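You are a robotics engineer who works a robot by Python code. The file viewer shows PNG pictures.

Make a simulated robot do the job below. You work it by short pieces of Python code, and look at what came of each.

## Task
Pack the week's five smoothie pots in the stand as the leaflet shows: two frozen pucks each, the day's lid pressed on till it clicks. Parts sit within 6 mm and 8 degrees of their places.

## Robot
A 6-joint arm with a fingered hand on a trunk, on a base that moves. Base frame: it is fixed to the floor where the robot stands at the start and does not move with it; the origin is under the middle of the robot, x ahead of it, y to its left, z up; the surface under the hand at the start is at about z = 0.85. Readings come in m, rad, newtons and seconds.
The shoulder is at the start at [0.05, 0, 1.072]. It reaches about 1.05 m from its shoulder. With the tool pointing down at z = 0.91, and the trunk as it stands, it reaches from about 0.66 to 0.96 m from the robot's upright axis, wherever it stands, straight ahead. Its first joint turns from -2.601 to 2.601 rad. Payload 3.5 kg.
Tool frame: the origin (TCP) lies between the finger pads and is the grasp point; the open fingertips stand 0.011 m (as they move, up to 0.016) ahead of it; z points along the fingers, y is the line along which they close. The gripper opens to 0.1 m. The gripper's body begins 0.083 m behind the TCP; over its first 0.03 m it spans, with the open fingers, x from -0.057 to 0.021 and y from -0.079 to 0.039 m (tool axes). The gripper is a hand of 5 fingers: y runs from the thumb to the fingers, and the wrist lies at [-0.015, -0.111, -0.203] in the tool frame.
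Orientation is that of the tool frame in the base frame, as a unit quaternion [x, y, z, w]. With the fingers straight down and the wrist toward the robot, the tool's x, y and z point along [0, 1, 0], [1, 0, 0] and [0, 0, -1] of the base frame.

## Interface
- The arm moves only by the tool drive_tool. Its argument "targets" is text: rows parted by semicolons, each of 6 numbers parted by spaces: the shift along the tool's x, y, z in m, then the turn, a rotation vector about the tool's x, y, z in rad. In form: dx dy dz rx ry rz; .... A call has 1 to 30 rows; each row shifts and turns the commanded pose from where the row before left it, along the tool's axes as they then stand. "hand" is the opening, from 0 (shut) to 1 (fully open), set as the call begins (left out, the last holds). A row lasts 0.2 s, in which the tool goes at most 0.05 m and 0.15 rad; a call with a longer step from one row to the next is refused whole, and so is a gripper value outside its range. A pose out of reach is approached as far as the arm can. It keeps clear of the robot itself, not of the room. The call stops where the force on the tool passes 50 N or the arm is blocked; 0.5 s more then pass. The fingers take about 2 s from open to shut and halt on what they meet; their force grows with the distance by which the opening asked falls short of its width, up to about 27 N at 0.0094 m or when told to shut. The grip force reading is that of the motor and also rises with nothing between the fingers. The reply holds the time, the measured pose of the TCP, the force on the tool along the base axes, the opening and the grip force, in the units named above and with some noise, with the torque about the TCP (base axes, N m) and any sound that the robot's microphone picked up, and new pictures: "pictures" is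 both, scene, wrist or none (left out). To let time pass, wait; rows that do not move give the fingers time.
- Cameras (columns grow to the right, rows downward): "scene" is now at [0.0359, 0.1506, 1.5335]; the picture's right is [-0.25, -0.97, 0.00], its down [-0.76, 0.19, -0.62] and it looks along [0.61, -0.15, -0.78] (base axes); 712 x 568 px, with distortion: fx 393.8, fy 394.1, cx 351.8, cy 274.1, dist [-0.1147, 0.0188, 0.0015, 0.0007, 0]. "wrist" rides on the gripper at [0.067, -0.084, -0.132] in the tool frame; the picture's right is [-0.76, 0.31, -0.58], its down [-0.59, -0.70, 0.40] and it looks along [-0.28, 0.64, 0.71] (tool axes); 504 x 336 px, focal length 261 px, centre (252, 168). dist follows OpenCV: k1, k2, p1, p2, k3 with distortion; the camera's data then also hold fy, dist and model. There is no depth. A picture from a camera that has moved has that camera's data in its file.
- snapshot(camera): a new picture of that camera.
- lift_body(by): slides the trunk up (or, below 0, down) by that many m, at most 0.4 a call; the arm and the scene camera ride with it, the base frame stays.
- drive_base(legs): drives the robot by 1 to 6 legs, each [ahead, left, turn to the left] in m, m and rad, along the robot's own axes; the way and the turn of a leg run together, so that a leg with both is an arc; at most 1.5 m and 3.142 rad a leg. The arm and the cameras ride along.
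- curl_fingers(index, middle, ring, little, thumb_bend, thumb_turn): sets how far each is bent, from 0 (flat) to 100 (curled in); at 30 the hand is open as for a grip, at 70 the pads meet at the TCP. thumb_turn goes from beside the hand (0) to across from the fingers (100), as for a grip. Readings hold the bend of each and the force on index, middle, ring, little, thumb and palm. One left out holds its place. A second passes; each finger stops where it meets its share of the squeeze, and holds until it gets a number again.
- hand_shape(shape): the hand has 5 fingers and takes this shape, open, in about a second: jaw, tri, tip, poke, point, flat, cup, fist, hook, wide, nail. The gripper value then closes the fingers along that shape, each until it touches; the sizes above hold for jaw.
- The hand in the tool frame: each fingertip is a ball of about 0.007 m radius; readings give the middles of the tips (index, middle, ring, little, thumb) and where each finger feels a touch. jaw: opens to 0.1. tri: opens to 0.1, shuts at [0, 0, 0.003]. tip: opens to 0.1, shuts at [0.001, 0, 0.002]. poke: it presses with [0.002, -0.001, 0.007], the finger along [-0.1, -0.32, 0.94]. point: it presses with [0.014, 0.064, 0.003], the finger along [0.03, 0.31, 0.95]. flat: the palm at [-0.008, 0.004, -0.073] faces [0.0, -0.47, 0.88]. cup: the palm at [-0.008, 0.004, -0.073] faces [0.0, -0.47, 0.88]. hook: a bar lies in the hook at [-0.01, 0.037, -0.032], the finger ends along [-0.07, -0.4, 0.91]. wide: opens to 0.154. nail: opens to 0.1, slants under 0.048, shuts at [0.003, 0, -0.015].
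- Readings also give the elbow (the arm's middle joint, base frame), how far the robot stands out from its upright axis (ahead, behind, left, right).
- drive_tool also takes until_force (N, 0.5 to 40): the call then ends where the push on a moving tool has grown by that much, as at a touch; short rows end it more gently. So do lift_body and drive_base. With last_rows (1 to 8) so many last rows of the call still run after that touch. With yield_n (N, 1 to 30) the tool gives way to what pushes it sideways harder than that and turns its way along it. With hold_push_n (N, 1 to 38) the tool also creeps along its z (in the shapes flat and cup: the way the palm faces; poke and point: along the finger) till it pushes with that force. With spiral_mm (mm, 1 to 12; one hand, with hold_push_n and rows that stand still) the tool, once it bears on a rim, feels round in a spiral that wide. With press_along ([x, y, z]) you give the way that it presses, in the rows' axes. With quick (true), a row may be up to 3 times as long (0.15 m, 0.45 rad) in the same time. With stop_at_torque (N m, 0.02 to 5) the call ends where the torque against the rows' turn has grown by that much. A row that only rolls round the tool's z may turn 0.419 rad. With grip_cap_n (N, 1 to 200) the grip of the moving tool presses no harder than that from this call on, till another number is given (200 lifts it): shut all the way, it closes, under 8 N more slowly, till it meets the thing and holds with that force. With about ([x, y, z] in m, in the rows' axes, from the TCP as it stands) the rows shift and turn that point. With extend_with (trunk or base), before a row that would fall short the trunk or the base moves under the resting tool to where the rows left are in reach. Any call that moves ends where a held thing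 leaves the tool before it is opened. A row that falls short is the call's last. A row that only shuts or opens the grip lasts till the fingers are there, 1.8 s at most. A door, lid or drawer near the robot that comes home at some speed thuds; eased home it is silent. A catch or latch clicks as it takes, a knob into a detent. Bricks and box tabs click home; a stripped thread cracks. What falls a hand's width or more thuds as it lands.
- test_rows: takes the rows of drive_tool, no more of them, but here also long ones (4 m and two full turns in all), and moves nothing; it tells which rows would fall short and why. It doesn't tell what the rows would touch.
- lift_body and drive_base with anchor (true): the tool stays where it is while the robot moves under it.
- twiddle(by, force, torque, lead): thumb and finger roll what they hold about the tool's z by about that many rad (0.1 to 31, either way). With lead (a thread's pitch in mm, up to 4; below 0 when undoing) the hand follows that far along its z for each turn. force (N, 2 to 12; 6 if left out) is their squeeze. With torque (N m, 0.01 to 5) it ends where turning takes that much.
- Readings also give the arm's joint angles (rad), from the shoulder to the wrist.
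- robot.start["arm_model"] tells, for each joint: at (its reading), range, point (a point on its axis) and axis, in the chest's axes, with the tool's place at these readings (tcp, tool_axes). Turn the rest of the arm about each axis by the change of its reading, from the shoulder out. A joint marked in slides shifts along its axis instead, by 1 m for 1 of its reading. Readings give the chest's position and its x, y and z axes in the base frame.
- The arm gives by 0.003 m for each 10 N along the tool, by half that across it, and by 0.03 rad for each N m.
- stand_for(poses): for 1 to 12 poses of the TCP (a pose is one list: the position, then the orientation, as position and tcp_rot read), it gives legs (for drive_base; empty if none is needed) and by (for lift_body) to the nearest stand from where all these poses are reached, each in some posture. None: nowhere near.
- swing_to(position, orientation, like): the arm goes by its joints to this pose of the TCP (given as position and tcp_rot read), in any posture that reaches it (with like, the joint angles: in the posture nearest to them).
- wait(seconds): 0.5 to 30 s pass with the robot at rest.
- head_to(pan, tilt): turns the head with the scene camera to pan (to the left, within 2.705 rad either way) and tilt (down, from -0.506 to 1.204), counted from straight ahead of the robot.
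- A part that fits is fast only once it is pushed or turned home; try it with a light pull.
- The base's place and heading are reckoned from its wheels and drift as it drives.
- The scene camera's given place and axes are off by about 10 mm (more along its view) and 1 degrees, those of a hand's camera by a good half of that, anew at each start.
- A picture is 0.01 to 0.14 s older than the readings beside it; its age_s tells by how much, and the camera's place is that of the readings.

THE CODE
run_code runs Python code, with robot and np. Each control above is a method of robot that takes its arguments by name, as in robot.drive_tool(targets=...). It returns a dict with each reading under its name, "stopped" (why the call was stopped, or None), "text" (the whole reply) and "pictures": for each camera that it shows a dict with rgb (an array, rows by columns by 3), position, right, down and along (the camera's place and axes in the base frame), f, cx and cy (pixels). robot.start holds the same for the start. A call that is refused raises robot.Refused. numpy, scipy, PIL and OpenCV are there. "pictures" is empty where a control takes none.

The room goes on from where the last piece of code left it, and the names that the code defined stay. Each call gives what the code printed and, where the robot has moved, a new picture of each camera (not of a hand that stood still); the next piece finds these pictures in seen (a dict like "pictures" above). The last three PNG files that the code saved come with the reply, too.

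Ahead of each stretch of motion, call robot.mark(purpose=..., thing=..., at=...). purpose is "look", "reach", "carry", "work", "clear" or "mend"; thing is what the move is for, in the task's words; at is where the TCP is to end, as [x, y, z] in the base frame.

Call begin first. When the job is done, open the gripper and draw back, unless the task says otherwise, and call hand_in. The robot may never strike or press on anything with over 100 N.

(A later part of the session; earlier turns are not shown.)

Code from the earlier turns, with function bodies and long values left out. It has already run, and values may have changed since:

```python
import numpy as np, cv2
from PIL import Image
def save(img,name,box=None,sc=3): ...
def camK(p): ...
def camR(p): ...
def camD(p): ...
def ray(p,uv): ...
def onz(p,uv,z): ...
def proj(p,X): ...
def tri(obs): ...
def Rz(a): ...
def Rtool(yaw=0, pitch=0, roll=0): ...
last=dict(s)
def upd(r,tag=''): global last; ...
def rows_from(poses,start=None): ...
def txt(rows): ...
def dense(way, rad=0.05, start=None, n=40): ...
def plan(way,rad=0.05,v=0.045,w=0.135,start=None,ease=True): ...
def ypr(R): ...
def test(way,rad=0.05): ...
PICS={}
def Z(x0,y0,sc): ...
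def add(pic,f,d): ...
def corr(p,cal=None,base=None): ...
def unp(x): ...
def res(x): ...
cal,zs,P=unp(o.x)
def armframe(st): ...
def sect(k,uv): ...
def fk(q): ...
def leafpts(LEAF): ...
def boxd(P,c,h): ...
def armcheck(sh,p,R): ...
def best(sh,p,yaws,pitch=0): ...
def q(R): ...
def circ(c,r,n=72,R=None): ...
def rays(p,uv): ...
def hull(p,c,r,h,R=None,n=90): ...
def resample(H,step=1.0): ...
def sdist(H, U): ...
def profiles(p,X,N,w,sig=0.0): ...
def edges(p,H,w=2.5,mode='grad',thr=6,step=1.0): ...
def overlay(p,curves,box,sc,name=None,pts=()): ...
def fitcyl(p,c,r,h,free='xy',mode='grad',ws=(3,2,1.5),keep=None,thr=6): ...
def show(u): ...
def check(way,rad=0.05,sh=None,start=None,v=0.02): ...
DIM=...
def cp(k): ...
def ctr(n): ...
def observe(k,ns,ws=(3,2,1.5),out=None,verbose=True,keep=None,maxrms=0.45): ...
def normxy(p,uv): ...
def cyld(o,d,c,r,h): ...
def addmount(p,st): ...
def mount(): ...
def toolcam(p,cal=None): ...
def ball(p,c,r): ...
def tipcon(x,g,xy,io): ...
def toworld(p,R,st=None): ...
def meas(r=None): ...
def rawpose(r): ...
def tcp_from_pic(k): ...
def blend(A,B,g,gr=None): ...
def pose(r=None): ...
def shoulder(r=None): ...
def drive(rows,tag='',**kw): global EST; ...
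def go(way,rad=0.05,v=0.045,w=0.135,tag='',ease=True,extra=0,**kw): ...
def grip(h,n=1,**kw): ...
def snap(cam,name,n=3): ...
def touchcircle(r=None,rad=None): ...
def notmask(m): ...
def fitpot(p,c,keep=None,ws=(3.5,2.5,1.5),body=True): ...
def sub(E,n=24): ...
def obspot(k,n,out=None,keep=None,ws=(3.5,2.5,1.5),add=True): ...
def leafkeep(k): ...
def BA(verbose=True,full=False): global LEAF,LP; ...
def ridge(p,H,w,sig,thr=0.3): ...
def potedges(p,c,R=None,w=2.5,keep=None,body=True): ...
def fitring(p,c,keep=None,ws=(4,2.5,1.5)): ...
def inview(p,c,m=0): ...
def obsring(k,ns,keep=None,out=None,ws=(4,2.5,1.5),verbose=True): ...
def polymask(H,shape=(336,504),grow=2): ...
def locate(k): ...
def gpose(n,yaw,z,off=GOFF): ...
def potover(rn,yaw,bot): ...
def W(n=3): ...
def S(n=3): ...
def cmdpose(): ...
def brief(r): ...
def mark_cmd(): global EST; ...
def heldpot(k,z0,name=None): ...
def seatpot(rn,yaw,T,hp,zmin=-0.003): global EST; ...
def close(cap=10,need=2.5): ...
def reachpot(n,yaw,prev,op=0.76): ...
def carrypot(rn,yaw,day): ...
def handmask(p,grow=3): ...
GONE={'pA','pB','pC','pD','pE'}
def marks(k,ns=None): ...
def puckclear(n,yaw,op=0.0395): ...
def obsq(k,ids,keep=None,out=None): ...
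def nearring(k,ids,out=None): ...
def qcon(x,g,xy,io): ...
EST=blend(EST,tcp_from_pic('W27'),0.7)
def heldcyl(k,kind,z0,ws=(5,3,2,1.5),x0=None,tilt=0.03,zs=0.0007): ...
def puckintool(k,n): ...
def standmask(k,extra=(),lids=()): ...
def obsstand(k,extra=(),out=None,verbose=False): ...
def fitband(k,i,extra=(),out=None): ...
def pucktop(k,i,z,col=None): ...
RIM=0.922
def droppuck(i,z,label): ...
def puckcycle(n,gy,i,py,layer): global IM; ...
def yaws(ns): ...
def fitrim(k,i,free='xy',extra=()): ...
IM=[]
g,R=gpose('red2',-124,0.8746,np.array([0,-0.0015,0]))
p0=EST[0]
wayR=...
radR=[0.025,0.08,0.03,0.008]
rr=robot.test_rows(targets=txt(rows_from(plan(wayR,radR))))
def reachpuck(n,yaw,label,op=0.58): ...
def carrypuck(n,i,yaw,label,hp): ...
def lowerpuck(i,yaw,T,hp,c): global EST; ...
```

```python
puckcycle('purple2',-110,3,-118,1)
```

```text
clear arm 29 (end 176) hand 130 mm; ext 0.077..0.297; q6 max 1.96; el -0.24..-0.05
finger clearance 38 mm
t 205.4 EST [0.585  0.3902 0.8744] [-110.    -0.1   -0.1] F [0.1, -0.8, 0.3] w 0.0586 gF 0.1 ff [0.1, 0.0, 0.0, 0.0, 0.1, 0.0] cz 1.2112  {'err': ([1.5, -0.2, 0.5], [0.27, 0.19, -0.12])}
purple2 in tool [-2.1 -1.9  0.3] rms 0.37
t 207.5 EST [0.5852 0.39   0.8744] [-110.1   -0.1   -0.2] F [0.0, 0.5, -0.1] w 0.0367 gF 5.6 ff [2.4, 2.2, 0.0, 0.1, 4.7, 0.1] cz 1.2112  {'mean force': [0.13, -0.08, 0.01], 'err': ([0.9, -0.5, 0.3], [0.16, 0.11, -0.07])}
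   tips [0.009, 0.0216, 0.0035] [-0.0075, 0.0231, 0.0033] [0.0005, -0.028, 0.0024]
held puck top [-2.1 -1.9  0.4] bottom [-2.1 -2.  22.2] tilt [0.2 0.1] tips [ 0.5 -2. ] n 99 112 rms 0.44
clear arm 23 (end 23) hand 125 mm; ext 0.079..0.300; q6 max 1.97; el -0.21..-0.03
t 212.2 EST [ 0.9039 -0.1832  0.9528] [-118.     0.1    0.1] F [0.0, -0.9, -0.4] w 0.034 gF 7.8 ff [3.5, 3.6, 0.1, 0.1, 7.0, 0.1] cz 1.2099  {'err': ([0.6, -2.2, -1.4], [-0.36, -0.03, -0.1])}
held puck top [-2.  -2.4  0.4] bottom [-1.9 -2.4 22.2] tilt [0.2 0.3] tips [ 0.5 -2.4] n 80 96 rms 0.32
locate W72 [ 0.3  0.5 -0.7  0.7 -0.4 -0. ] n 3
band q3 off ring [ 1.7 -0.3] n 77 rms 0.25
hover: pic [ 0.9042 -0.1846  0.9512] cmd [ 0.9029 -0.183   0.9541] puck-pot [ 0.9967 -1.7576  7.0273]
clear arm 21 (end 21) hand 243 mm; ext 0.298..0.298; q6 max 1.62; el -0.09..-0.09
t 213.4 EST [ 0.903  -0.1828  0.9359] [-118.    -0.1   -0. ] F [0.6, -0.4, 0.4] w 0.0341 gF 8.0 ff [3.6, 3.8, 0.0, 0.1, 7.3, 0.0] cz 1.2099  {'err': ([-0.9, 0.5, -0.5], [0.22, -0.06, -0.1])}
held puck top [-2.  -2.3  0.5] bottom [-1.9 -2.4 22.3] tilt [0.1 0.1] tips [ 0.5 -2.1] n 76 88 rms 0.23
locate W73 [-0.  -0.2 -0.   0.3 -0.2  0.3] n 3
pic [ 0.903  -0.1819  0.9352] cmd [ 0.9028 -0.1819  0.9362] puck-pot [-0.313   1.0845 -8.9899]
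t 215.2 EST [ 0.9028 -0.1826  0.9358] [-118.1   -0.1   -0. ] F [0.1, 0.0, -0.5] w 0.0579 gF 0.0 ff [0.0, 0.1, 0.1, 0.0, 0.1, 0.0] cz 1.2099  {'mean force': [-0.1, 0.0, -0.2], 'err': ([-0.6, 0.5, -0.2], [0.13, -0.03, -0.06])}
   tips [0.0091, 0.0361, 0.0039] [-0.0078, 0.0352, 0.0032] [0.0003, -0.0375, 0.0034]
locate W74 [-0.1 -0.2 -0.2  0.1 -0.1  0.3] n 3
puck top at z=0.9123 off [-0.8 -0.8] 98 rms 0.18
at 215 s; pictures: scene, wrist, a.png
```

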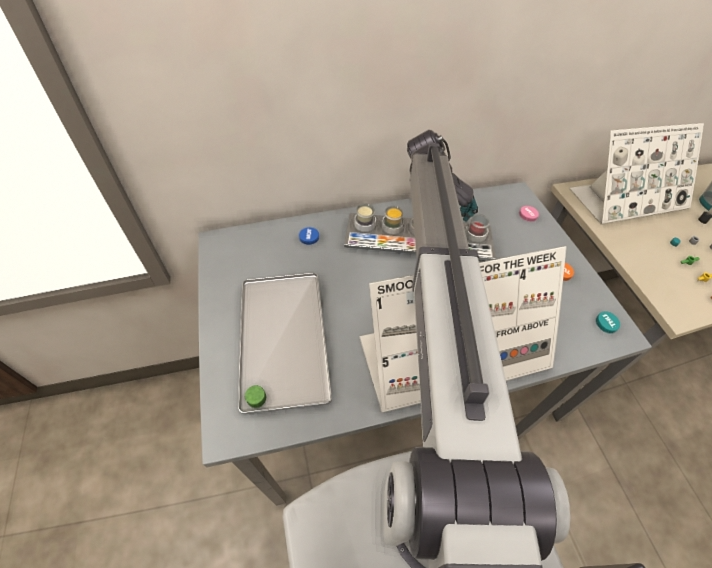

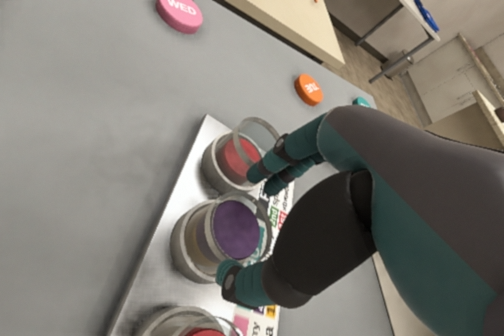

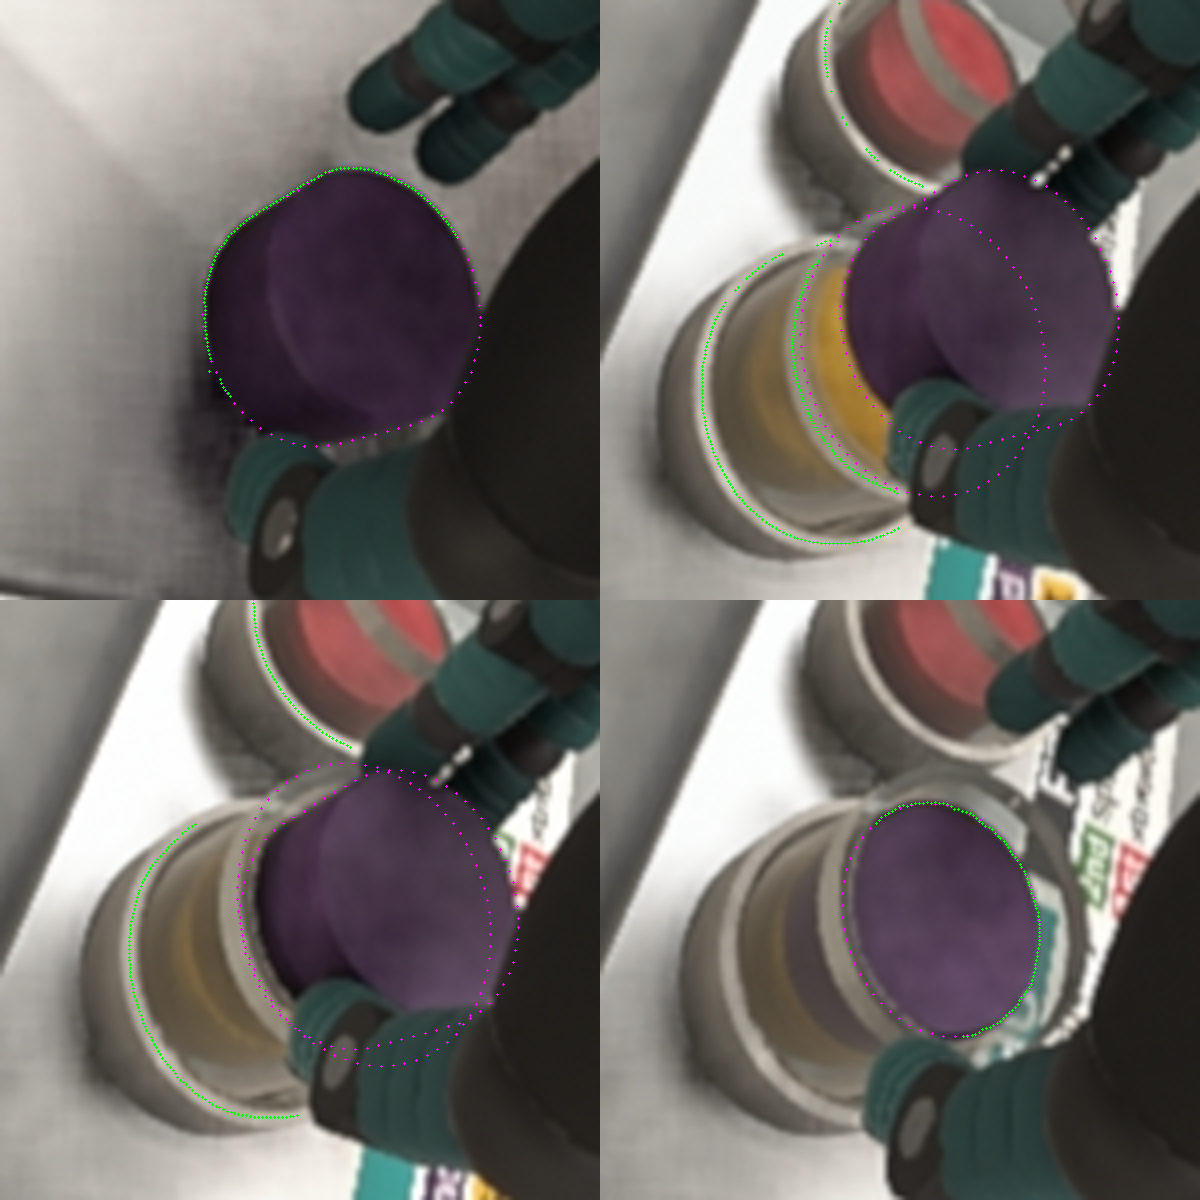

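```python
puckcycle('green2',-98,4,-118,1)
```

```text
clear arm 31 (end 211) hand 125 mm; ext 0.034..0.296; q6 max 1.93; el -0.26..-0.05
finger clearance 1000 mm
t 220.3 EST [0.5219 0.4111 0.8745] [-98.    0.1   0. ] F [-0.6, -0.2, -0.7] w 0.0579 gF 0.0 ff [0.0, 0.1, 0.0, 0.0, 0.0, 0.1] cz 1.2114  {'err': ([0.1, 1.3, 1.0], [-0.23, 0.02, -0.11])}
green2 in tool [-0.3  0.3  0.5] rms 0.21
t 222.2 EST [0.5219 0.4114 0.8747] [-98.1   0.1   0. ] F [1.0, 0.8, -0.5] w 0.035 gF 8.0 ff [3.9, 3.0, 0.0, 0.0, 6.9, 0.0] cz 1.2114  {'mean force': [0.0, -0.09, -0.04], 'err': ([0.1, 0.8, 0.6], [-0.14, 0.01, -0.06])}
   tips [0.0077, 0.0219, 0.0037] [-0.0093, 0.0217, 0.0018] [0.0005, -0.0284, 0.003]
held puck top [-0.2 -1.4  0.2] bottom [-0.5 -1.3 22.1] tilt [-0.2 -0.7] tips [ 0.5 -2.5] n 94 104 rms 0.24
clear arm 21 (end 21) hand 120 mm; ext 0.035..0.297; q6 max 1.93; el -0.23..-0.03
t 227.7 EST [ 0.8764 -0.2584  0.9525] [-118.    -0.    -0.1] F [-0.8, -0.6, -0.3] w 0.0343 gF 8.1 ff [3.8, 3.1, 0.0, 0.0, 6.7, 0.0] cz 1.2102  {'err': ([2.6, -2.6, -2.0], [0.17, 0.19, -0.1])}
held puck top [-0.2 -1.9  0.3] bottom [-0.5 -1.9 22.2] tilt [-0.  -0.7] tips [ 0.5 -2.5] n 96 109 rms 0.34
locate W77 [ 1.   0.3 -0.1  0.1 -0.3  0. ] n 1
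band q4 off ring [1.5 0.7] n 72 rms 0.16
hover: pic [ 0.8782 -0.2598  0.9523] cmd [ 0.876  -0.2576  0.9507] puck-pot [ 3.3726 -1.6751  8.1321]
clear arm 20 (end 20) hand 217 mm; ext 0.296..0.296; q6 max 1.56; el -0.09..-0.09
t 229.0 EST [ 0.875  -0.2579  0.936 ] [-118.    -0.    -0.1] F [0.1, 0.2, 0.2] w 0.0343 gF 8.0 ff [3.8, 3.1, 0.1, 0.0, 6.7, 0.1] cz 1.2102  {'err': ([-0.1, 0.8, 0.0], [0.14, 0.08, -0.1])}
held puck top [-0.5 -1.7  0.3] bottom [-0.5 -1.7 22.2] tilt [ 0.  -0.2] tips [ 0.5 -2.5] n 99 113 rms 0.37
locate W78 [ 0.1  0.4  0.3  0.1  0.  -0.1] n 1
pic [ 0.8757 -0.2575  0.9368] cmd [ 0.8744 -0.2574  0.9359] puck-pot [ 0.2635  0.6755 -7.3365]
t 230.7 EST [ 0.875  -0.2577  0.9361] [-118.1   -0.    -0.1] F [-0.1, 0.8, -1.0] w 0.0575 gF 0.0 ff [0.0, 0.0, 0.0, 0.1, 0.0, 0.0] cz 1.2102  {'mean force': [0.05, -0.13, -0.27], 'err': ([-0.2, 0.7, 0.3], [0.11, 0.16, -0.06])}
   tips [0.0094, 0.0359, 0.004] [-0.009, 0.0361, 0.004] [0.0003, -0.0371, 0.0022]
locate W79 [ 0.   0.3  0.1  0.1  0.  -0.1] n 1
puck top at z=0.9123 off [-1.7 -0.4] 101 rms 0.39
at 231 s; pictures: scene, wrist, a.png
```

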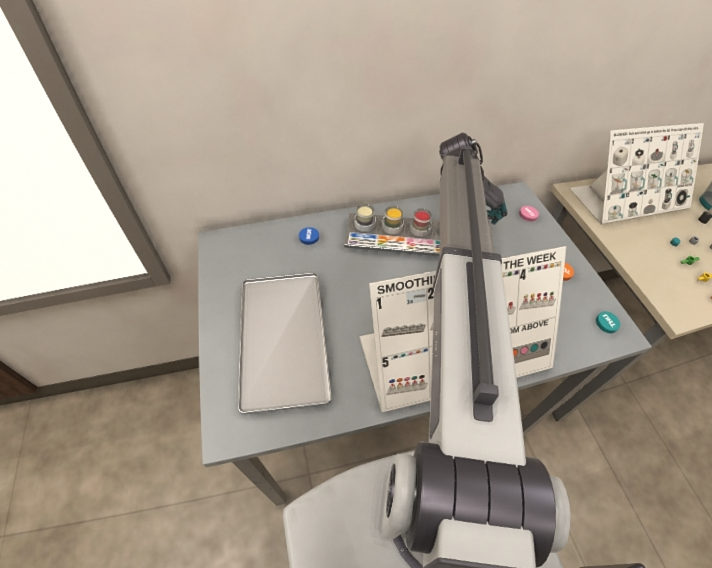

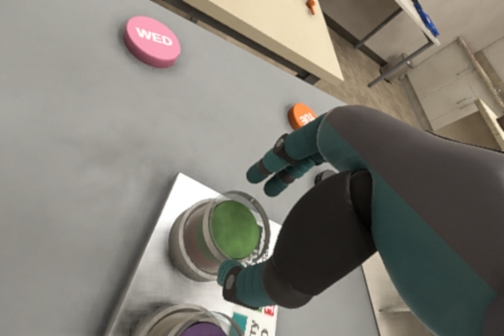

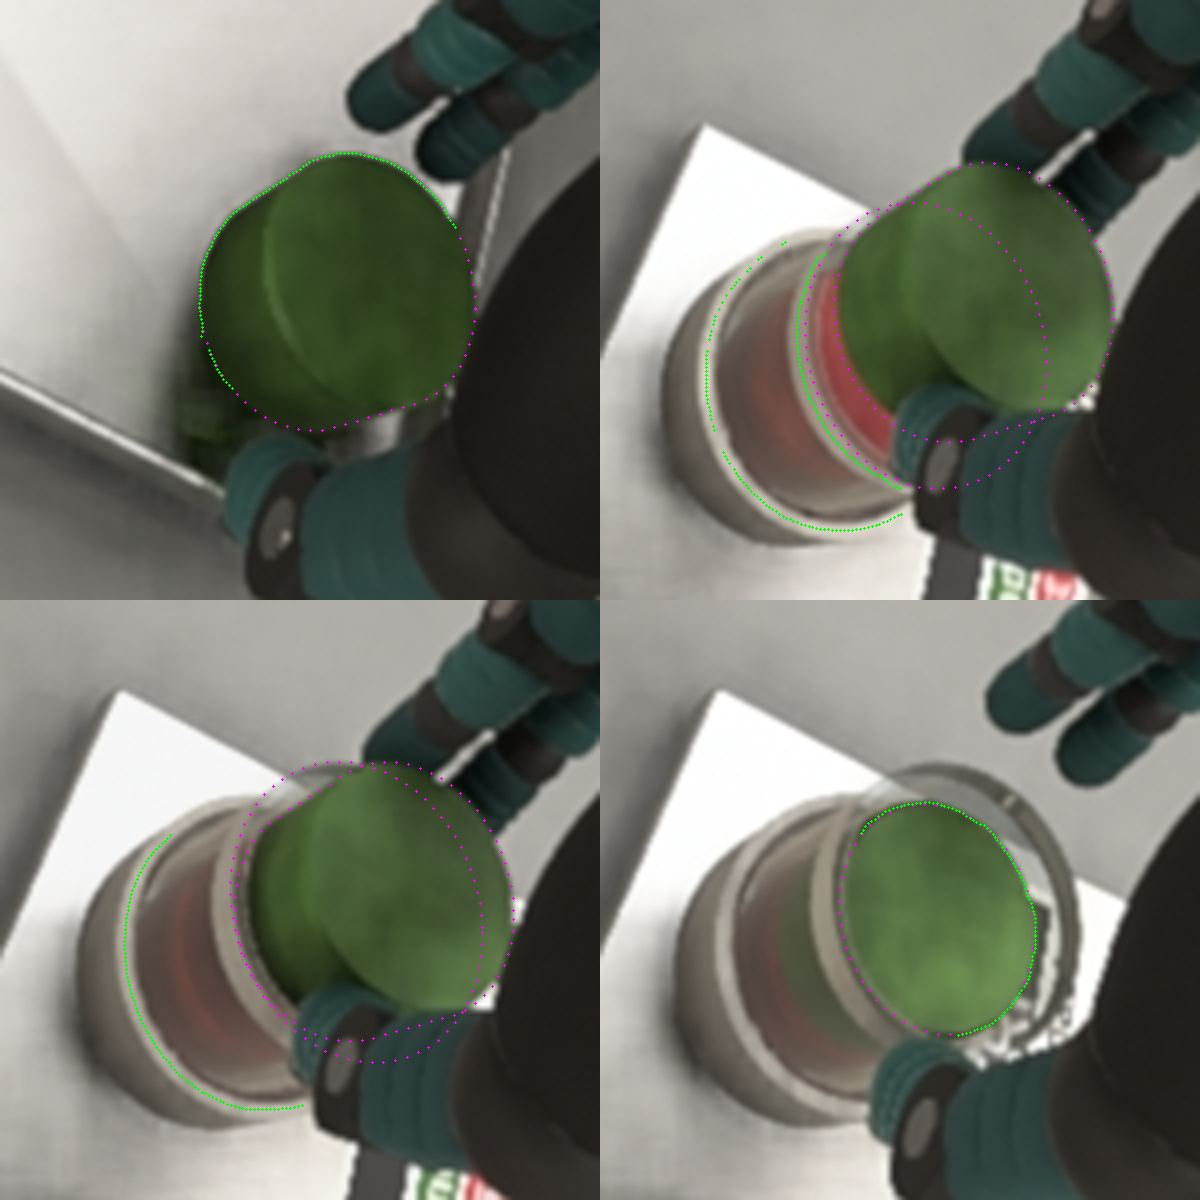

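```python
for i,k in enumerate(['W59','W64','W69','W74','W79']):
    u=fitrim(k,i); P['q%d'%i][:2]=(P['q%d'%i][:2]+[u['x'],u['y']])/2
sh=shoulder()
print([(y,np.round(armcheck(sh,np.r_[P['MON'][:2],0.859],Rtool(y))[:4],3).tolist()) for y in(-70,-75,-80,-85)])
LOFF=np.array([0.0,0.0005,0])
def lidintool(k,n):
    p=cp(k); T=tcp_from_pic(k); m=handmask(p)&polymask(np.array([[195,255],[265,250],[280,200],[330,160],[504,160],[504,336],[195,336]]))
    u=fitcyl(p,ctr(n),DIM['lid_r'],DIM['lid_h'],'xy','grad',(5,2.5,1.5),notmask(m))
    t=T[1].T@(np.array([u['x'],u['y'],u['z']])-T[0]); print(n,'in tool',np.round(t*1e3,1),'rms %.2f'%u['rms']); return t,u
mark_cmd()
g,R=gpose('MON',-78,0.869,LOFF); p0=EST[0]
way=[(np.r_[p0[:2],0.975],EST[1]),(np.r_[g[0]-0.01,g[1]-0.03,0.975],R),(np.r_[g[:2],0.93],R),(g,R)]; rad=[0.025,0.04,0.02]
o=check(way+[(g-[0,0,0.012],R)],rad+[0.002])
assert o[:,0].min()>0.015 and o[:,2].max()<0.329
robot.mark(purpose='reach',thing='the MON lid',at=(g-[0,0,0.009]).tolist())
r=go(way,rad,hand=0.8)
k=W(); t,u=lidintool(k,'MON'); print(k,cmdpose(),tcp_from_pic(k)[0],r['fingertips'])
overlay(cp(k),[u['H']],(160,140,330,320),6,'a.png',[u['E']]);
```

```text
W59 rim q0 off ring [0.5 1.3] z 0.9220 83 rms 0.20
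W64 rim q1 off ring [2.  1.6] z 0.9220 63 rms 0.26
W69 rim q2 off ring [2.7 0.6] z 0.9220 83 rms 0.27
W74 rim q3 off ring [ 2.2 -0.2] z 0.9220 69 rms 0.29
W79 rim q4 off ring [2.1 0.8] z 0.9220 97 rms 0.21
[(-70, [0.028, 0.34, 0.284, 1.349]), (-75, [0.029, 0.35, 0.293, 1.405]), (-80, [0.03, 0.359, 0.303, 1.46]), (-85, [0.03, 0.365, 0.312, 1.513])]
clear arm 30 (end 30) hand 212 mm; ext 0.246..0.299; q6 max 1.60; el -0.19..-0.04
t 234.8 EST [0.9793 0.2218 0.8689] [-78.    0.2   0.1] F [0.3, -0.2, 0.4] w 0.0789 gF 0.1 ff [0.0, 0.0, 0.1, 0.1, 0.0, 0.0] cz 1.2101  {'err': ([0.8, 1.5, -0.2], [-0.55, -0.29, 0.09])}
MON in tool [-0.3  1.1  7.1] rms 0.26
W80 [0.9776 0.2216 0.8688] [0.981  0.2229 0.8679] [[0.0088, 0.0467, 0.0029], [-0.0097, 0.0465, 0.0041], [-0.0243, -0.0165, -0.0413], [-0.0324, -0.0152, -0.0497], [-0.0001, -0.0471, 0.003]]
at 235 s; pictures: scene, wrist, a.png
```

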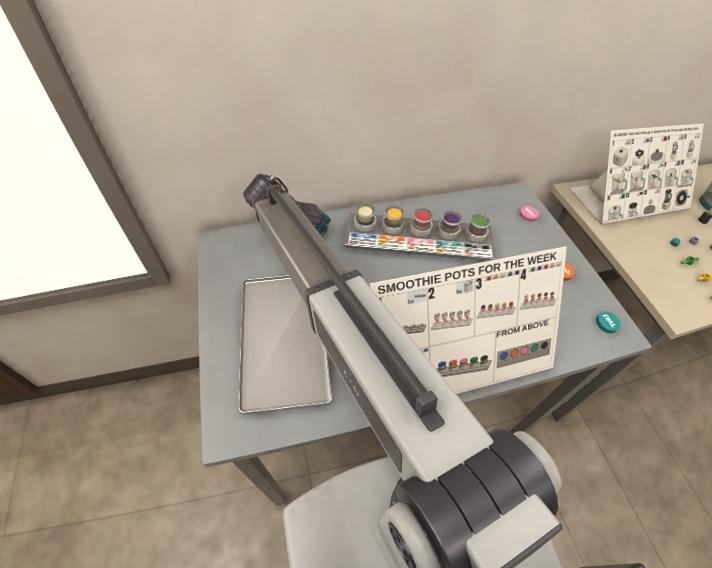

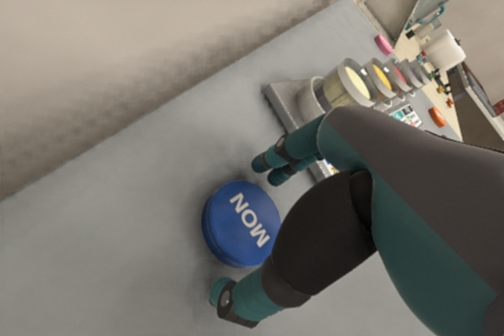

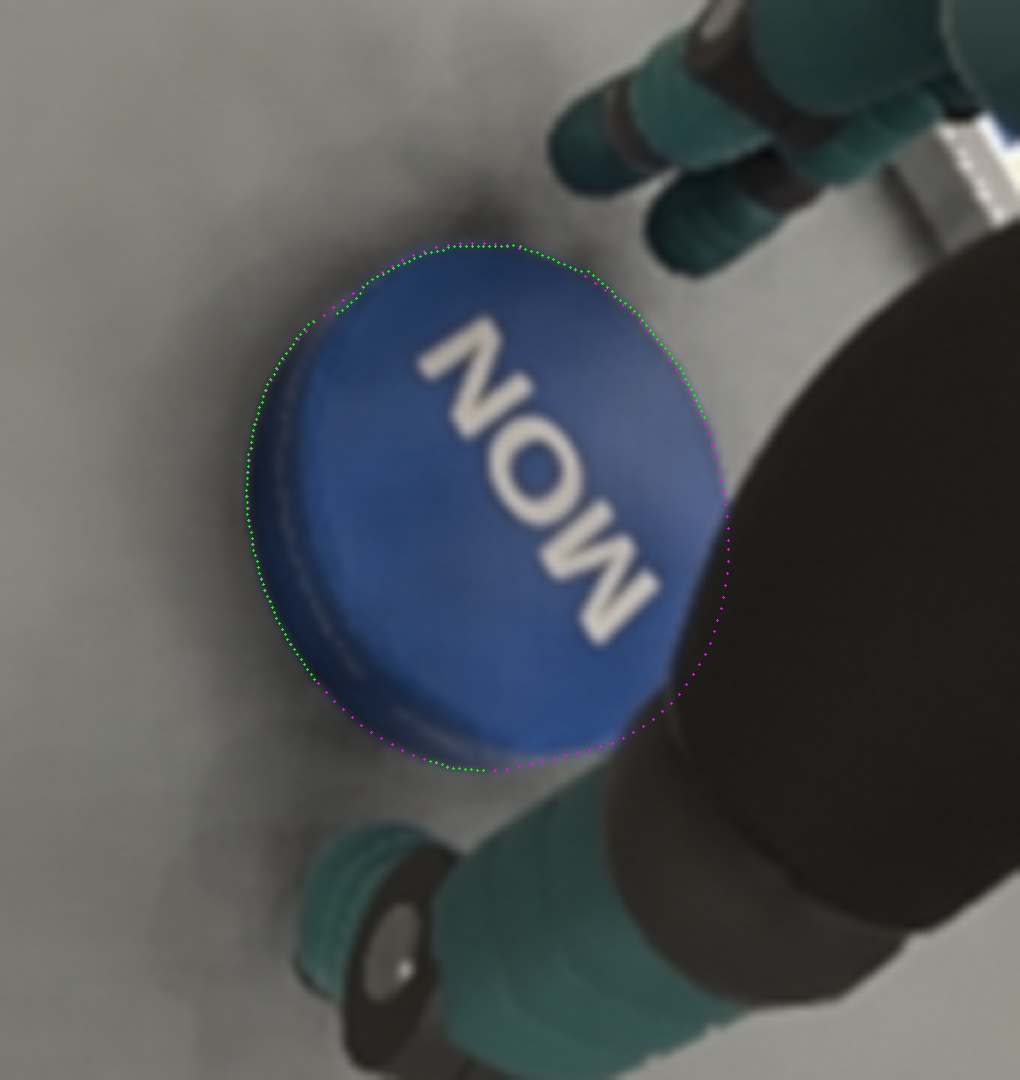

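```python
r=drive([[0,0,0.004,0,0,0],[0,0,0.003,0,0,0],[0,0,0.002,0,0,0],[0,0,0.002,0,0,0],[0,0,0.002,0,0,0]],until_force=2); brief(r); print(r.get('touch'),cmdpose())
k=W(); t,u=lidintool(k,'MON'); print(tcp_from_pic(k)[0])
```

```text
t 236.1 EST [0.9779 0.2212 0.8617] [-77.9   0.5   0.2] F [-0.4, -0.2, 0.0] w 0.079 gF 0.1 ff [0.0, 0.0, 0.0, 0.0, 0.6, 0.0] cz 1.2101 STOP stopped in row 4: the force on the tool changed by as much as was aske {'err': ([-1.4, -0.5, 5.8], [-0.21, -0.16, 0.05])}
[None, None, None, None, [0.0031, -0.0526, 0.0125]] [0.9776 0.2216 0.8618]
MON in tool [1.3 0.3 1.3] rms 0.28
[0.9783 0.2223 0.8621]
at 236 s; pictures: scene, wrist
```

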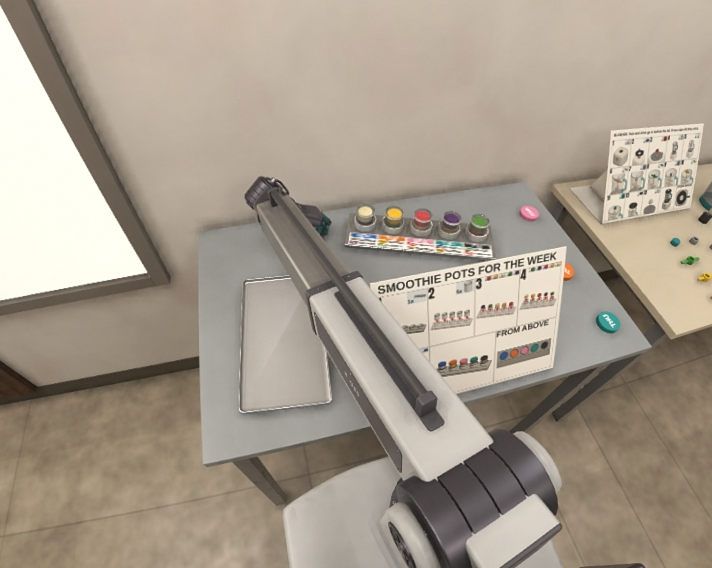

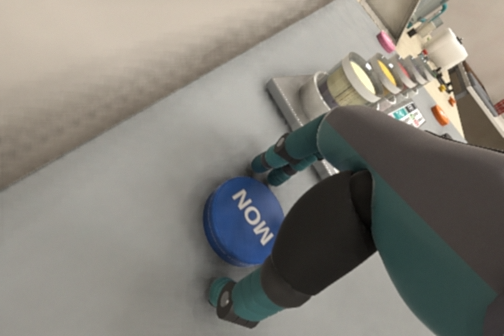

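```python
r=close(14,4); print(r['touch'],r['contact_force'])
k=W(); hp=heldcyl(k,'lid',0.0003)
overlay(cp(k),[hp[3]],(170,140,320,310),6,'a.png',[hp[4]]);
```

```text
t 238.2 EST [0.9779 0.2213 0.8623] [-77.9   0.5   0.2] F [0.4, 0.2, 2.8] w 0.0497 gF 13.8 ff [7.5, 6.8, 0.1, 0.0, 15.1, 0.1] cz 1.2101  {'mean force': [0.03, 0.37, 1.3], 'err': ([0.1, 0.3, 1.9], [0.0, 0.0, 0.0])}
   tips [0.0088, 0.0312, 0.0037] [-0.0094, 0.03, 0.0032] [0.0004, -0.0369, 0.0032]
[[0.0093, 0.0262, 0.0043], [-0.0071, 0.0264, 0.0046], None, None, [0.0007, -0.0304, 0.0047]] [0.4, 0.2, 2.8]
held lid top [ 1.8 -2.8  0.5] bottom [ 1.7 -2.8 13. ] tilt [ 0.3 -0.6] tips [ 0.5 -2.4] n 145 154 rms 0.24
at 238 s; pictures: scene, wrist, a.png
```

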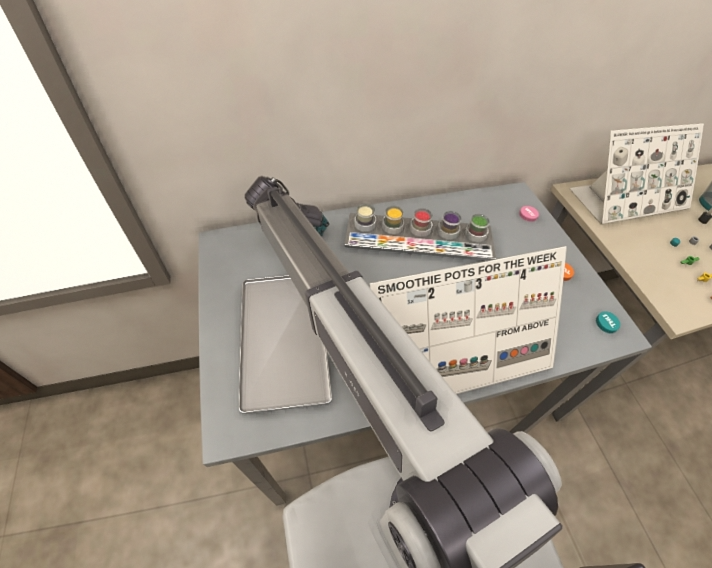

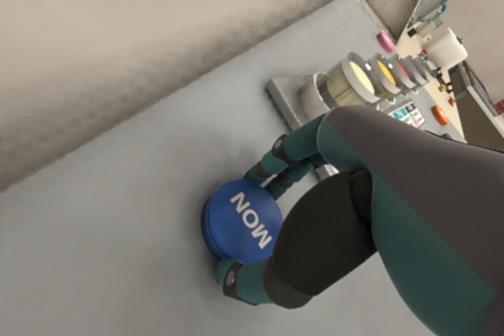

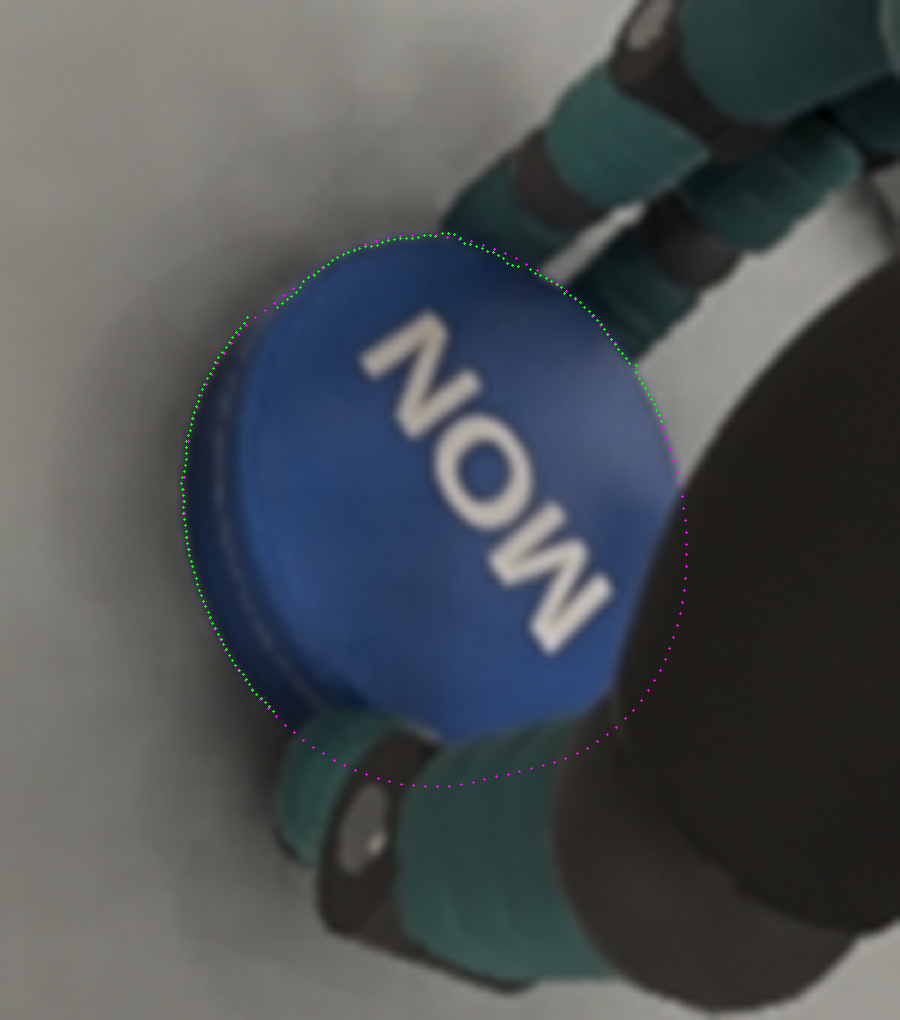

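```python
def lidhover(i,yaw,hp):
    R=Rtool(yaw); return np.r_[P['q%d'%i][:2],RIM+0.016]-R@hp[2],R
def lidlook(i,z0):
    k=W(); hp=heldcyl(k,'lid',z0); out=([],[]); obsstand(k,[hp[3]],out); T=locate(k); c=fitband(k,i,[hp[3]],out); d=(T[0]+T[1]@hp[2]-np.r_[c[:2],RIM])*1e3
    ax=T[1]@hp[1][:,2]; print(k,'pic',T[0],np.round(ypr(T[1]),1),'cmd',cmdpose(),'lid-pot',d,'q-map',np.round((c-P['q%d'%i])[:2]*1e3,1),'lid axis deg',np.round(np.degrees(ax[:2]),1)); p=cp(k)
    overlay(p,[hull(p,np.r_[c[:2],RIM-0.006],0.026,0),hp[3]],(140,140,310,310),6,'a.png',out[1]+[hp[4]]); return T,hp,c
mark_cmd(); tgt,R=lidhover(0,-100,hp); p0=EST[0]
way=[(np.r_[p0[:2],0.985],Rtool(-82)),(np.r_[tgt[:2],0.985],R),(tgt,R)]; rad=[0.045,0.025]
o=check(way+[(tgt-[0,0,0.03],R)],rad+[0.002]); assert o[:,0].min()>0.015 and o[:,2].max()<0.329
robot.mark(purpose='carry',thing='the MON lid onto the MON pot',at=(tgt-[0,0,0.024]).tolist())
r=go(way,rad,v=0.035); GONE.add('MON')
T,hp,c=lidlook(0,0.0005)
```

```text
clear arm 17 (end 17) hand 329 mm; ext 0.288..0.310; q6 max 1.66; el -0.16..-0.03
t 240.6 EST [0.9815 0.0507 0.9501] [-100.   -0.   -0.] F [0.0, 1.1, -0.1] w 0.0489 gF 14.3 ff [7.8, 7.4, 0.1, 0.0, 15.2, 0.0] cz 1.2101  {'err': ([1.7, -1.1, -2.8], [0.12, 0.1, 0.05])}
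held lid top [ 2.1 -2.9  0.7] bottom [ 2.  -2.9 13.1] tilt [-0.2 -0.3] tips [ 0.5 -2.3] n 138 147 rms 0.29
locate W83 [-0.2  0.2 -0.3  0.9 -0.6  0. ] n 3
band q0 off ring [0.2 1.3] n 53 rms 0.16
W83 pic [0.9824 0.0506 0.948 ] [-99.9  -0.1  -0.2] cmd [0.9811 0.0508 0.9497] lid-pot [ 1.9271 -0.4848 12.8646] q-map [-0.2  0.1] lid axis deg [0.5 0.1]
at 241 s; pictures: scene, wrist, a.png
```

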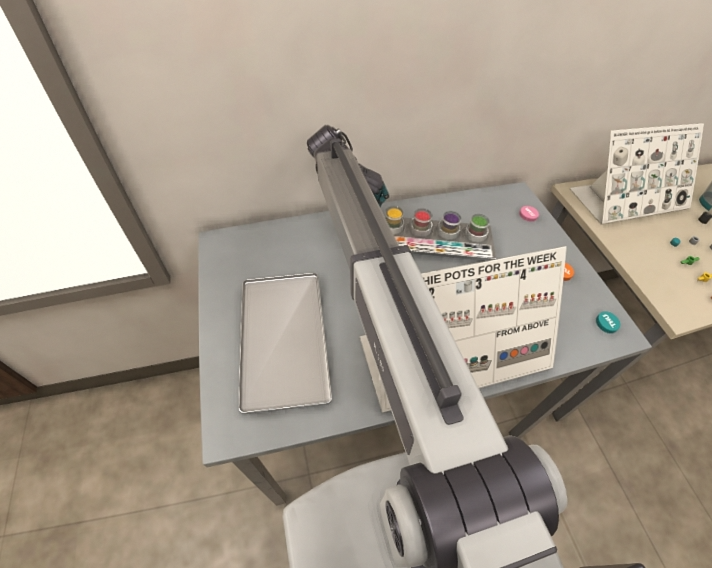

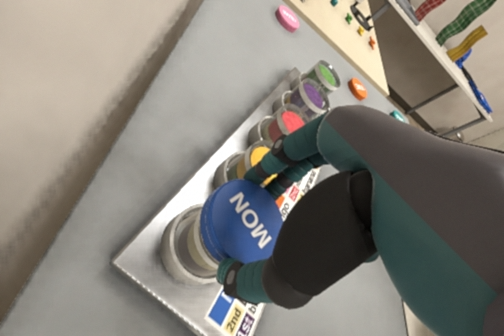

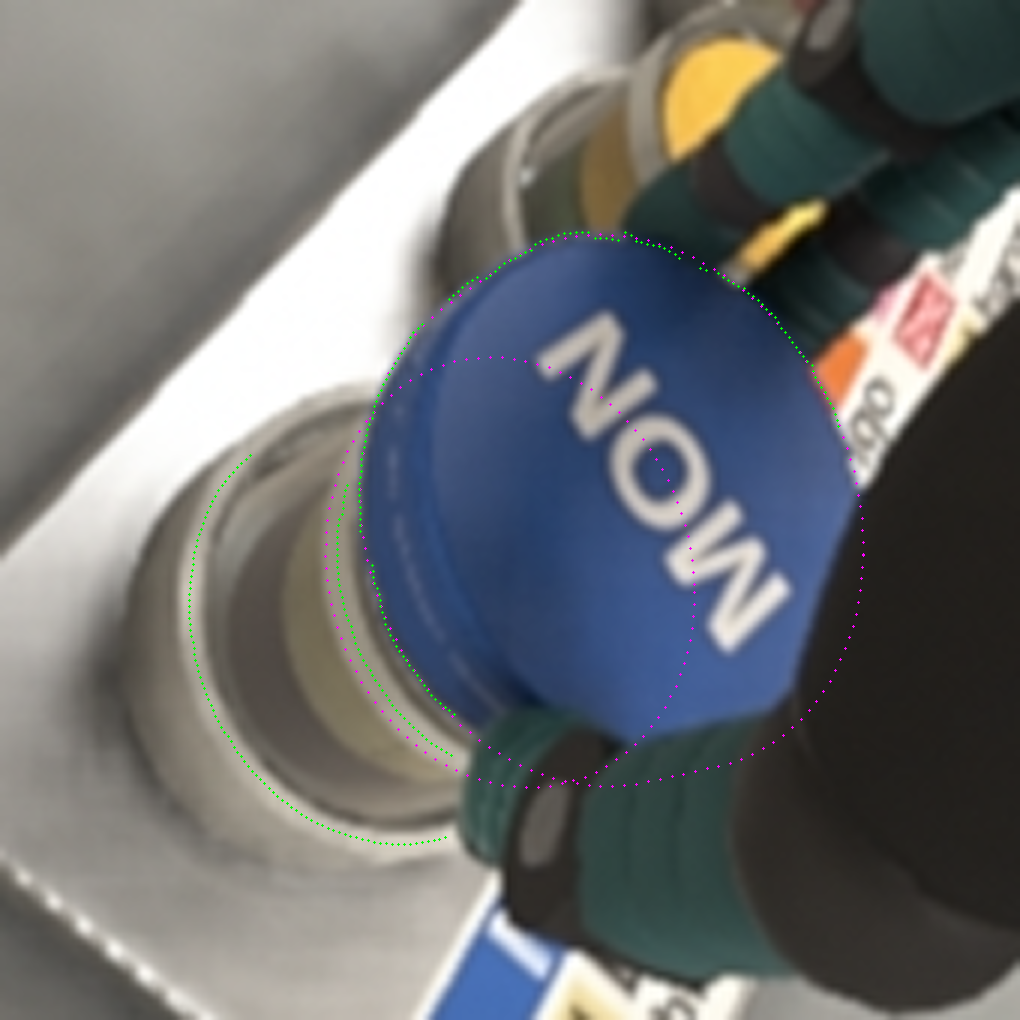

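```python
def setlid(i,yaw,T,hp,c,uf=4):
    global EST
    cm=cmdpose(); EST=blend(EST,T,0.8); EST=(np.r_[0.35*T[0][:2]+0.65*cm[:2],cm[2]],EST[1]); R=Rtool(yaw)
    tgt=np.r_[(c[:2]+P['q%d'%i][:2])/2,RIM]-R@hp[2]; print('target (lid edge at rim)',tgt)
    rows=np.vstack([rows_from(plan([(tgt+[0,0,0.005],R)],v=0.005,ease=False)),np.tile([0,0,0.002,0,0,0],(9,1))])
    r=drive(rows,until_force=uf); brief(r); print('   torque',r['ft_torque'],'tips',r['fingertips'][0],r['fingertips'][1],r['fingertips'][4]); return r
r=setlid(0,-100,T,hp,c)
T,hp2,c2=lidlook(0,0.0007)
```

```text
target (lid edge at rim) [0.9805 0.0511 0.9351]
t 243.3 EST [0.981  0.0516 0.9289] [-100.    -0.1   -0.1] F [0.6, -0.8, 2.3] w 0.0497 gF 13.9 ff [8.3, 7.9, 0.0, 0.1, 15.2, 0.0] cz 1.21 STOP stopped in row 11: the force on the tool changed by as much as was ask {'heard': 'snap', 'err': ([0.5, 0.5, 6.8], [0.12, 0.1, 0.05])}
   torque [-0.03, 0.03, 0.01] tips [0.0087, 0.0315, 0.0038] [-0.0094, 0.03, 0.0032] [-0.0003, -0.0355, 0.0027]
held lid top [ 1.9 -2.3  1. ] bottom [ 1.8 -2.4 13.5] tilt [ 0.5 -0.4] tips [ 0.5 -1.6] n 148 152 rms 0.21
locate W84 [ 0.3  1.1 -0.5  0.7 -0.3 -1.1] n 3
band not seen
W84 pic [0.9805 0.0519 0.9281] [-99.9  -0.1  -0.2] cmd [0.9803 0.0514 0.9278] lid-pot [-0.454   0.3897 -7.3836] q-map [0. 0.] lid axis deg [ 0.4 -0.6]
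at 243 s; pictures: scene, wrist, a.png
```

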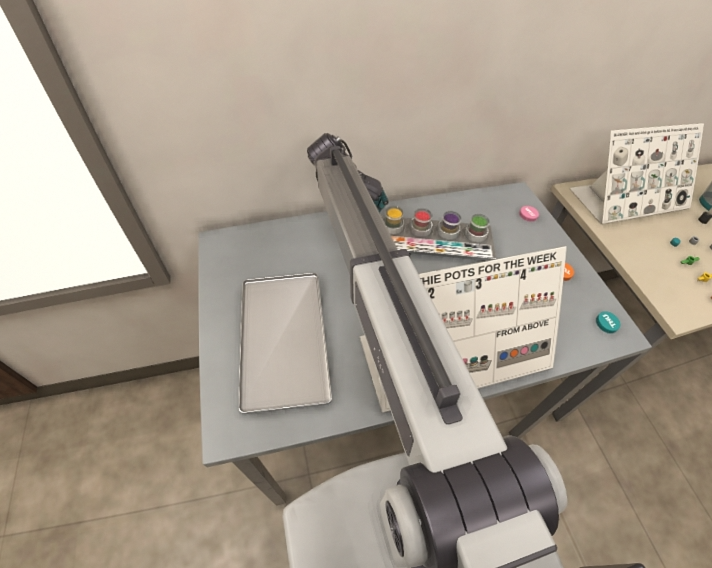

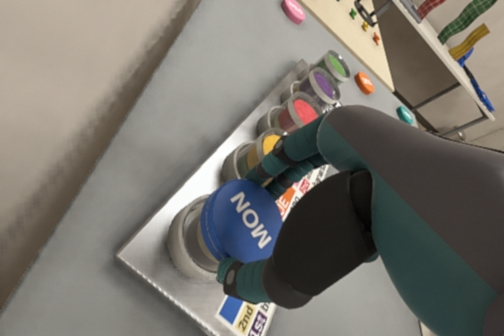

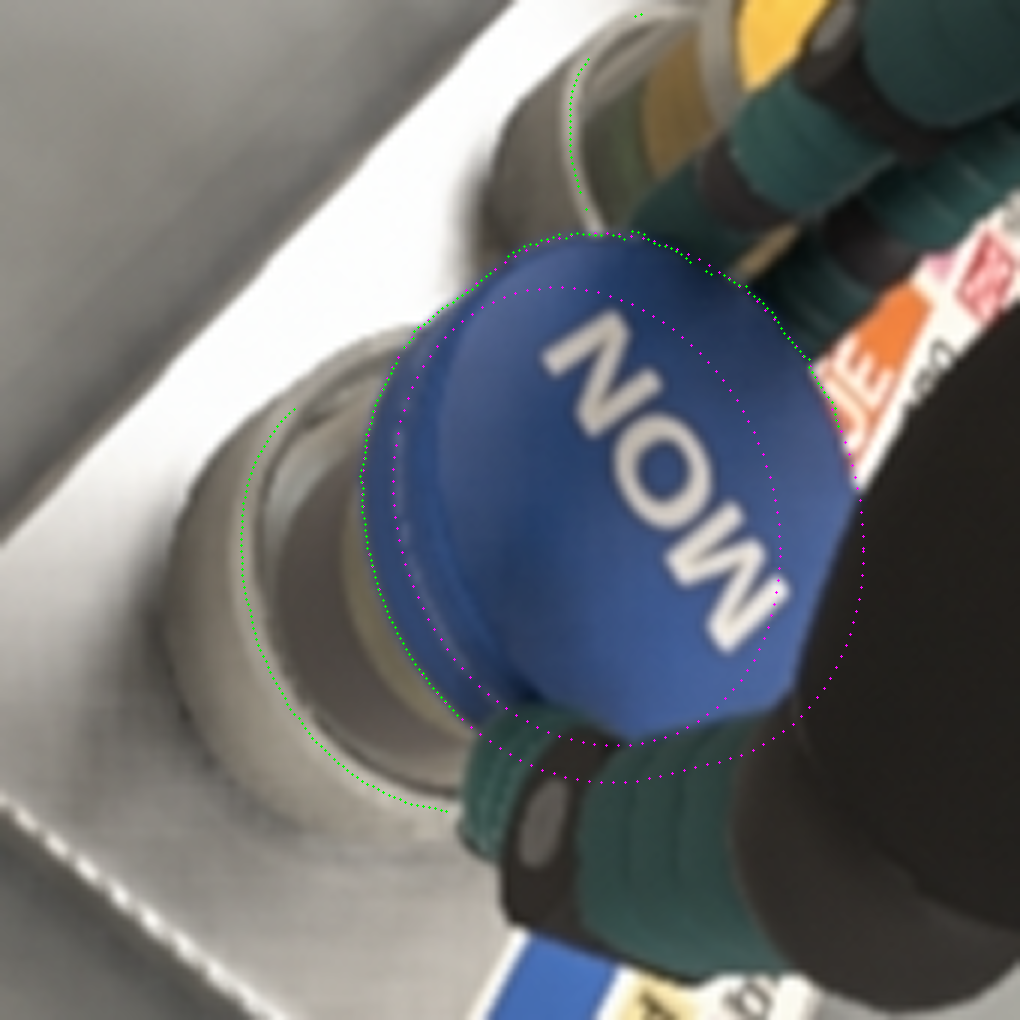

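```python
print(r['text'])
def presslid(day,F=12):
    robot.mark(purpose='work',thing='the %s lid: press home, then a light pull'%day,at=EST[0].tolist())
    r=drive(np.tile([0,0,0.0015,0,0,0],(5,1)),until_force=F); brief(r); print('   torque',r['ft_torque'],'tips',r['fingertips'][0],r['fingertips'][1],r['fingertips'][4],'cmd',cmdpose()); return r
r=presslid('MON'); ka=W(); h=heldcyl(ka,'lid',0.0007); obsstand(ka,[h[3]]); T=locate(ka); print('lid top',T[0]+T[1]@h[0])
```

```text
time_s: 243.3
position: [0.9858, 0.0557, 0.9289]
tcp_rot: [0.996, -0.086, -0.001, -0.001]
contact_force: [0.6, -0.8, 2.3]
ft_torque: [-0.03, 0.03, 0.01]
gripper_width: 0.0497
gripper_force: 13.9
shape: tri
bend: [51.0, 51.0, 100.0, 100.0, 50.0, 100.0]
finger forces: [8.3, 7.9, 0.0, 0.1, 15.2, 0.0]
fingertips: [[0.0087, 0.0315, 0.0038], [-0.0094, 0.03, 0.0032], [-0.0233, -0.0203, -0.0535], [-0.032, -0.017, -0.0633], [-0.0003, -0.0355, 0.0027]]
touch: [[0.0079, 0.0274, 0.0044], [-0.0079, 0.0257, 0.0042], -, -, [0.0009, -0.0309, 0.0042]]
joint angles: [-0.024, 1.471, 0.0, 0.311, -0.63, -1.611, 1.785]
elbow: [0.8897, 0.1665, 1.1448]
joints allow a turn about the tool's z of: [0.175, -3.142]
trunk travel left (down, up): [-0.706, 0.004]
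robot x, y, heading: [0.156, 0.1469, -0.0]
stands out: [0.935, 0.329, 0.31, 0.31]
chest position: [0.1541, 0.1481, 1.21]
chest axes: [[1.0, 0.001, 0.0002], [-0.001, 1.0, -0.0006], [-0.0002, 0.0006, 1.0]]
head pan, tilt: [-0.248, 0.897]
heard: snap
stopped in row 11: the force on the tool changed by as much as was asked; the commanded pose now lies on the row's line, as far along as the tool got
t 245.1 EST [0.9812 0.052  0.9284] [-100.     0.    -0.1] F [-0.8, 0.6, 5.9] w 0.0497 gF 13.4 ff [8.1, 8.6, 0.0, 0.1, 17.2, 0.0] cz 1.2101 STOP stopped in row 5: the force on the tool changed by as much as was aske {'err': ([0.2, 0.4, 7.0], [-0.11, 0.01, 0.0])}
   torque [0.02, 0.01, 0.01] tips [0.0087, 0.0315, 0.0038] [-0.0094, 0.03, 0.0032] [-0.0007, -0.0361, 0.0028] cmd [0.9804 0.0514 0.9248]
held lid top [ 1.6 -2.1  0.8] bottom [ 1.5 -2.1 13.3] tilt [ 0.1 -0.6] tips [ 0.5 -1.9] n 146 154 rms 0.23
locate W85 [ 0.1 -0.2 -0.1  0.2 -0.2  0.4] n 3
lid top [0.9826 0.0533 0.9268]
at 245 s; pictures: scene, wrist
```

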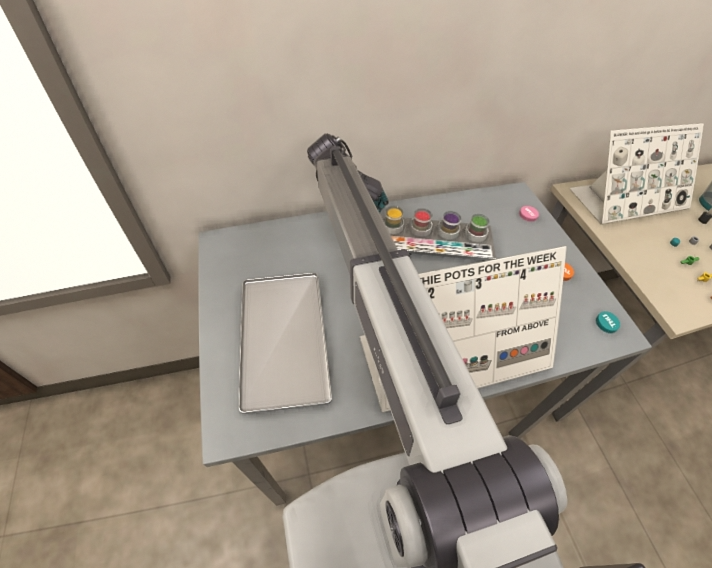

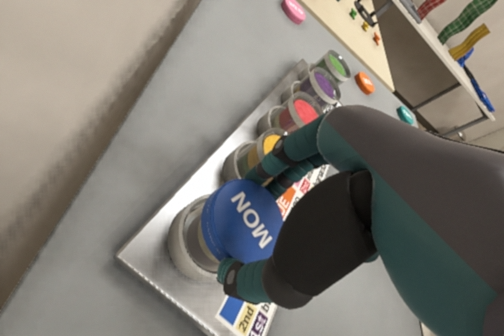

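```python
import inspect
print(last['text'])
print(EST[0],cmdpose())
k=W(); save(PICS[k]['rgb'],'a.png',None,2) 
```

```text
time_s: 245.1
position: [0.986, 0.0561, 0.9284]
tcp_rot: [0.996, -0.086, -0.001, 0.0]
contact_force: [-0.8, 0.6, 5.9]
ft_torque: [0.02, 0.01, 0.01]
gripper_width: 0.0497
gripper_force: 13.4
shape: tri
bend: [51.0, 51.0, 100.0, 100.0, 50.0, 100.0]
finger forces: [8.1, 8.6, 0.0, 0.1, 17.2, 0.0]
fingertips: [[0.0087, 0.0315, 0.0038], [-0.0094, 0.03, 0.0032], [-0.0233, -0.0203, -0.0535], [-0.032, -0.017, -0.0633], [-0.0007, -0.0361, 0.0028]]
touch: [[0.0074, 0.0269, 0.0045], [-0.0079, 0.0259, 0.0042], -, -, [-0.0001, -0.0305, 0.0039]]
joint angles: [-0.024, 1.47, 0.0, 0.311, -0.63, -1.609, 1.785]
elbow: [0.8897, 0.167, 1.1392]
joints allow a turn about the tool's z of: [0.175, -3.142]
trunk travel left (down, up): [-0.706, 0.004]
robot x, y, heading: [0.156, 0.1469, -0.0]
stands out: [0.935, 0.329, 0.31, 0.31]
chest position: [0.1536, 0.1483, 1.2101]
chest axes: [[1.0, 0.001, 0.0006], [-0.001, 1.0, -0.0008], [-0.0006, 0.0008, 1.0]]
head pan, tilt: [-0.248, 0.897]
stopped in row 5: the force on the tool changed by as much as was asked; the commanded pose now lies on the row's line, as far along as the tool got
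[0.9812 0.052  0.9284] [0.9804 0.0514 0.9248]
at 245 s; pictures: scene, wrist, a.png
```

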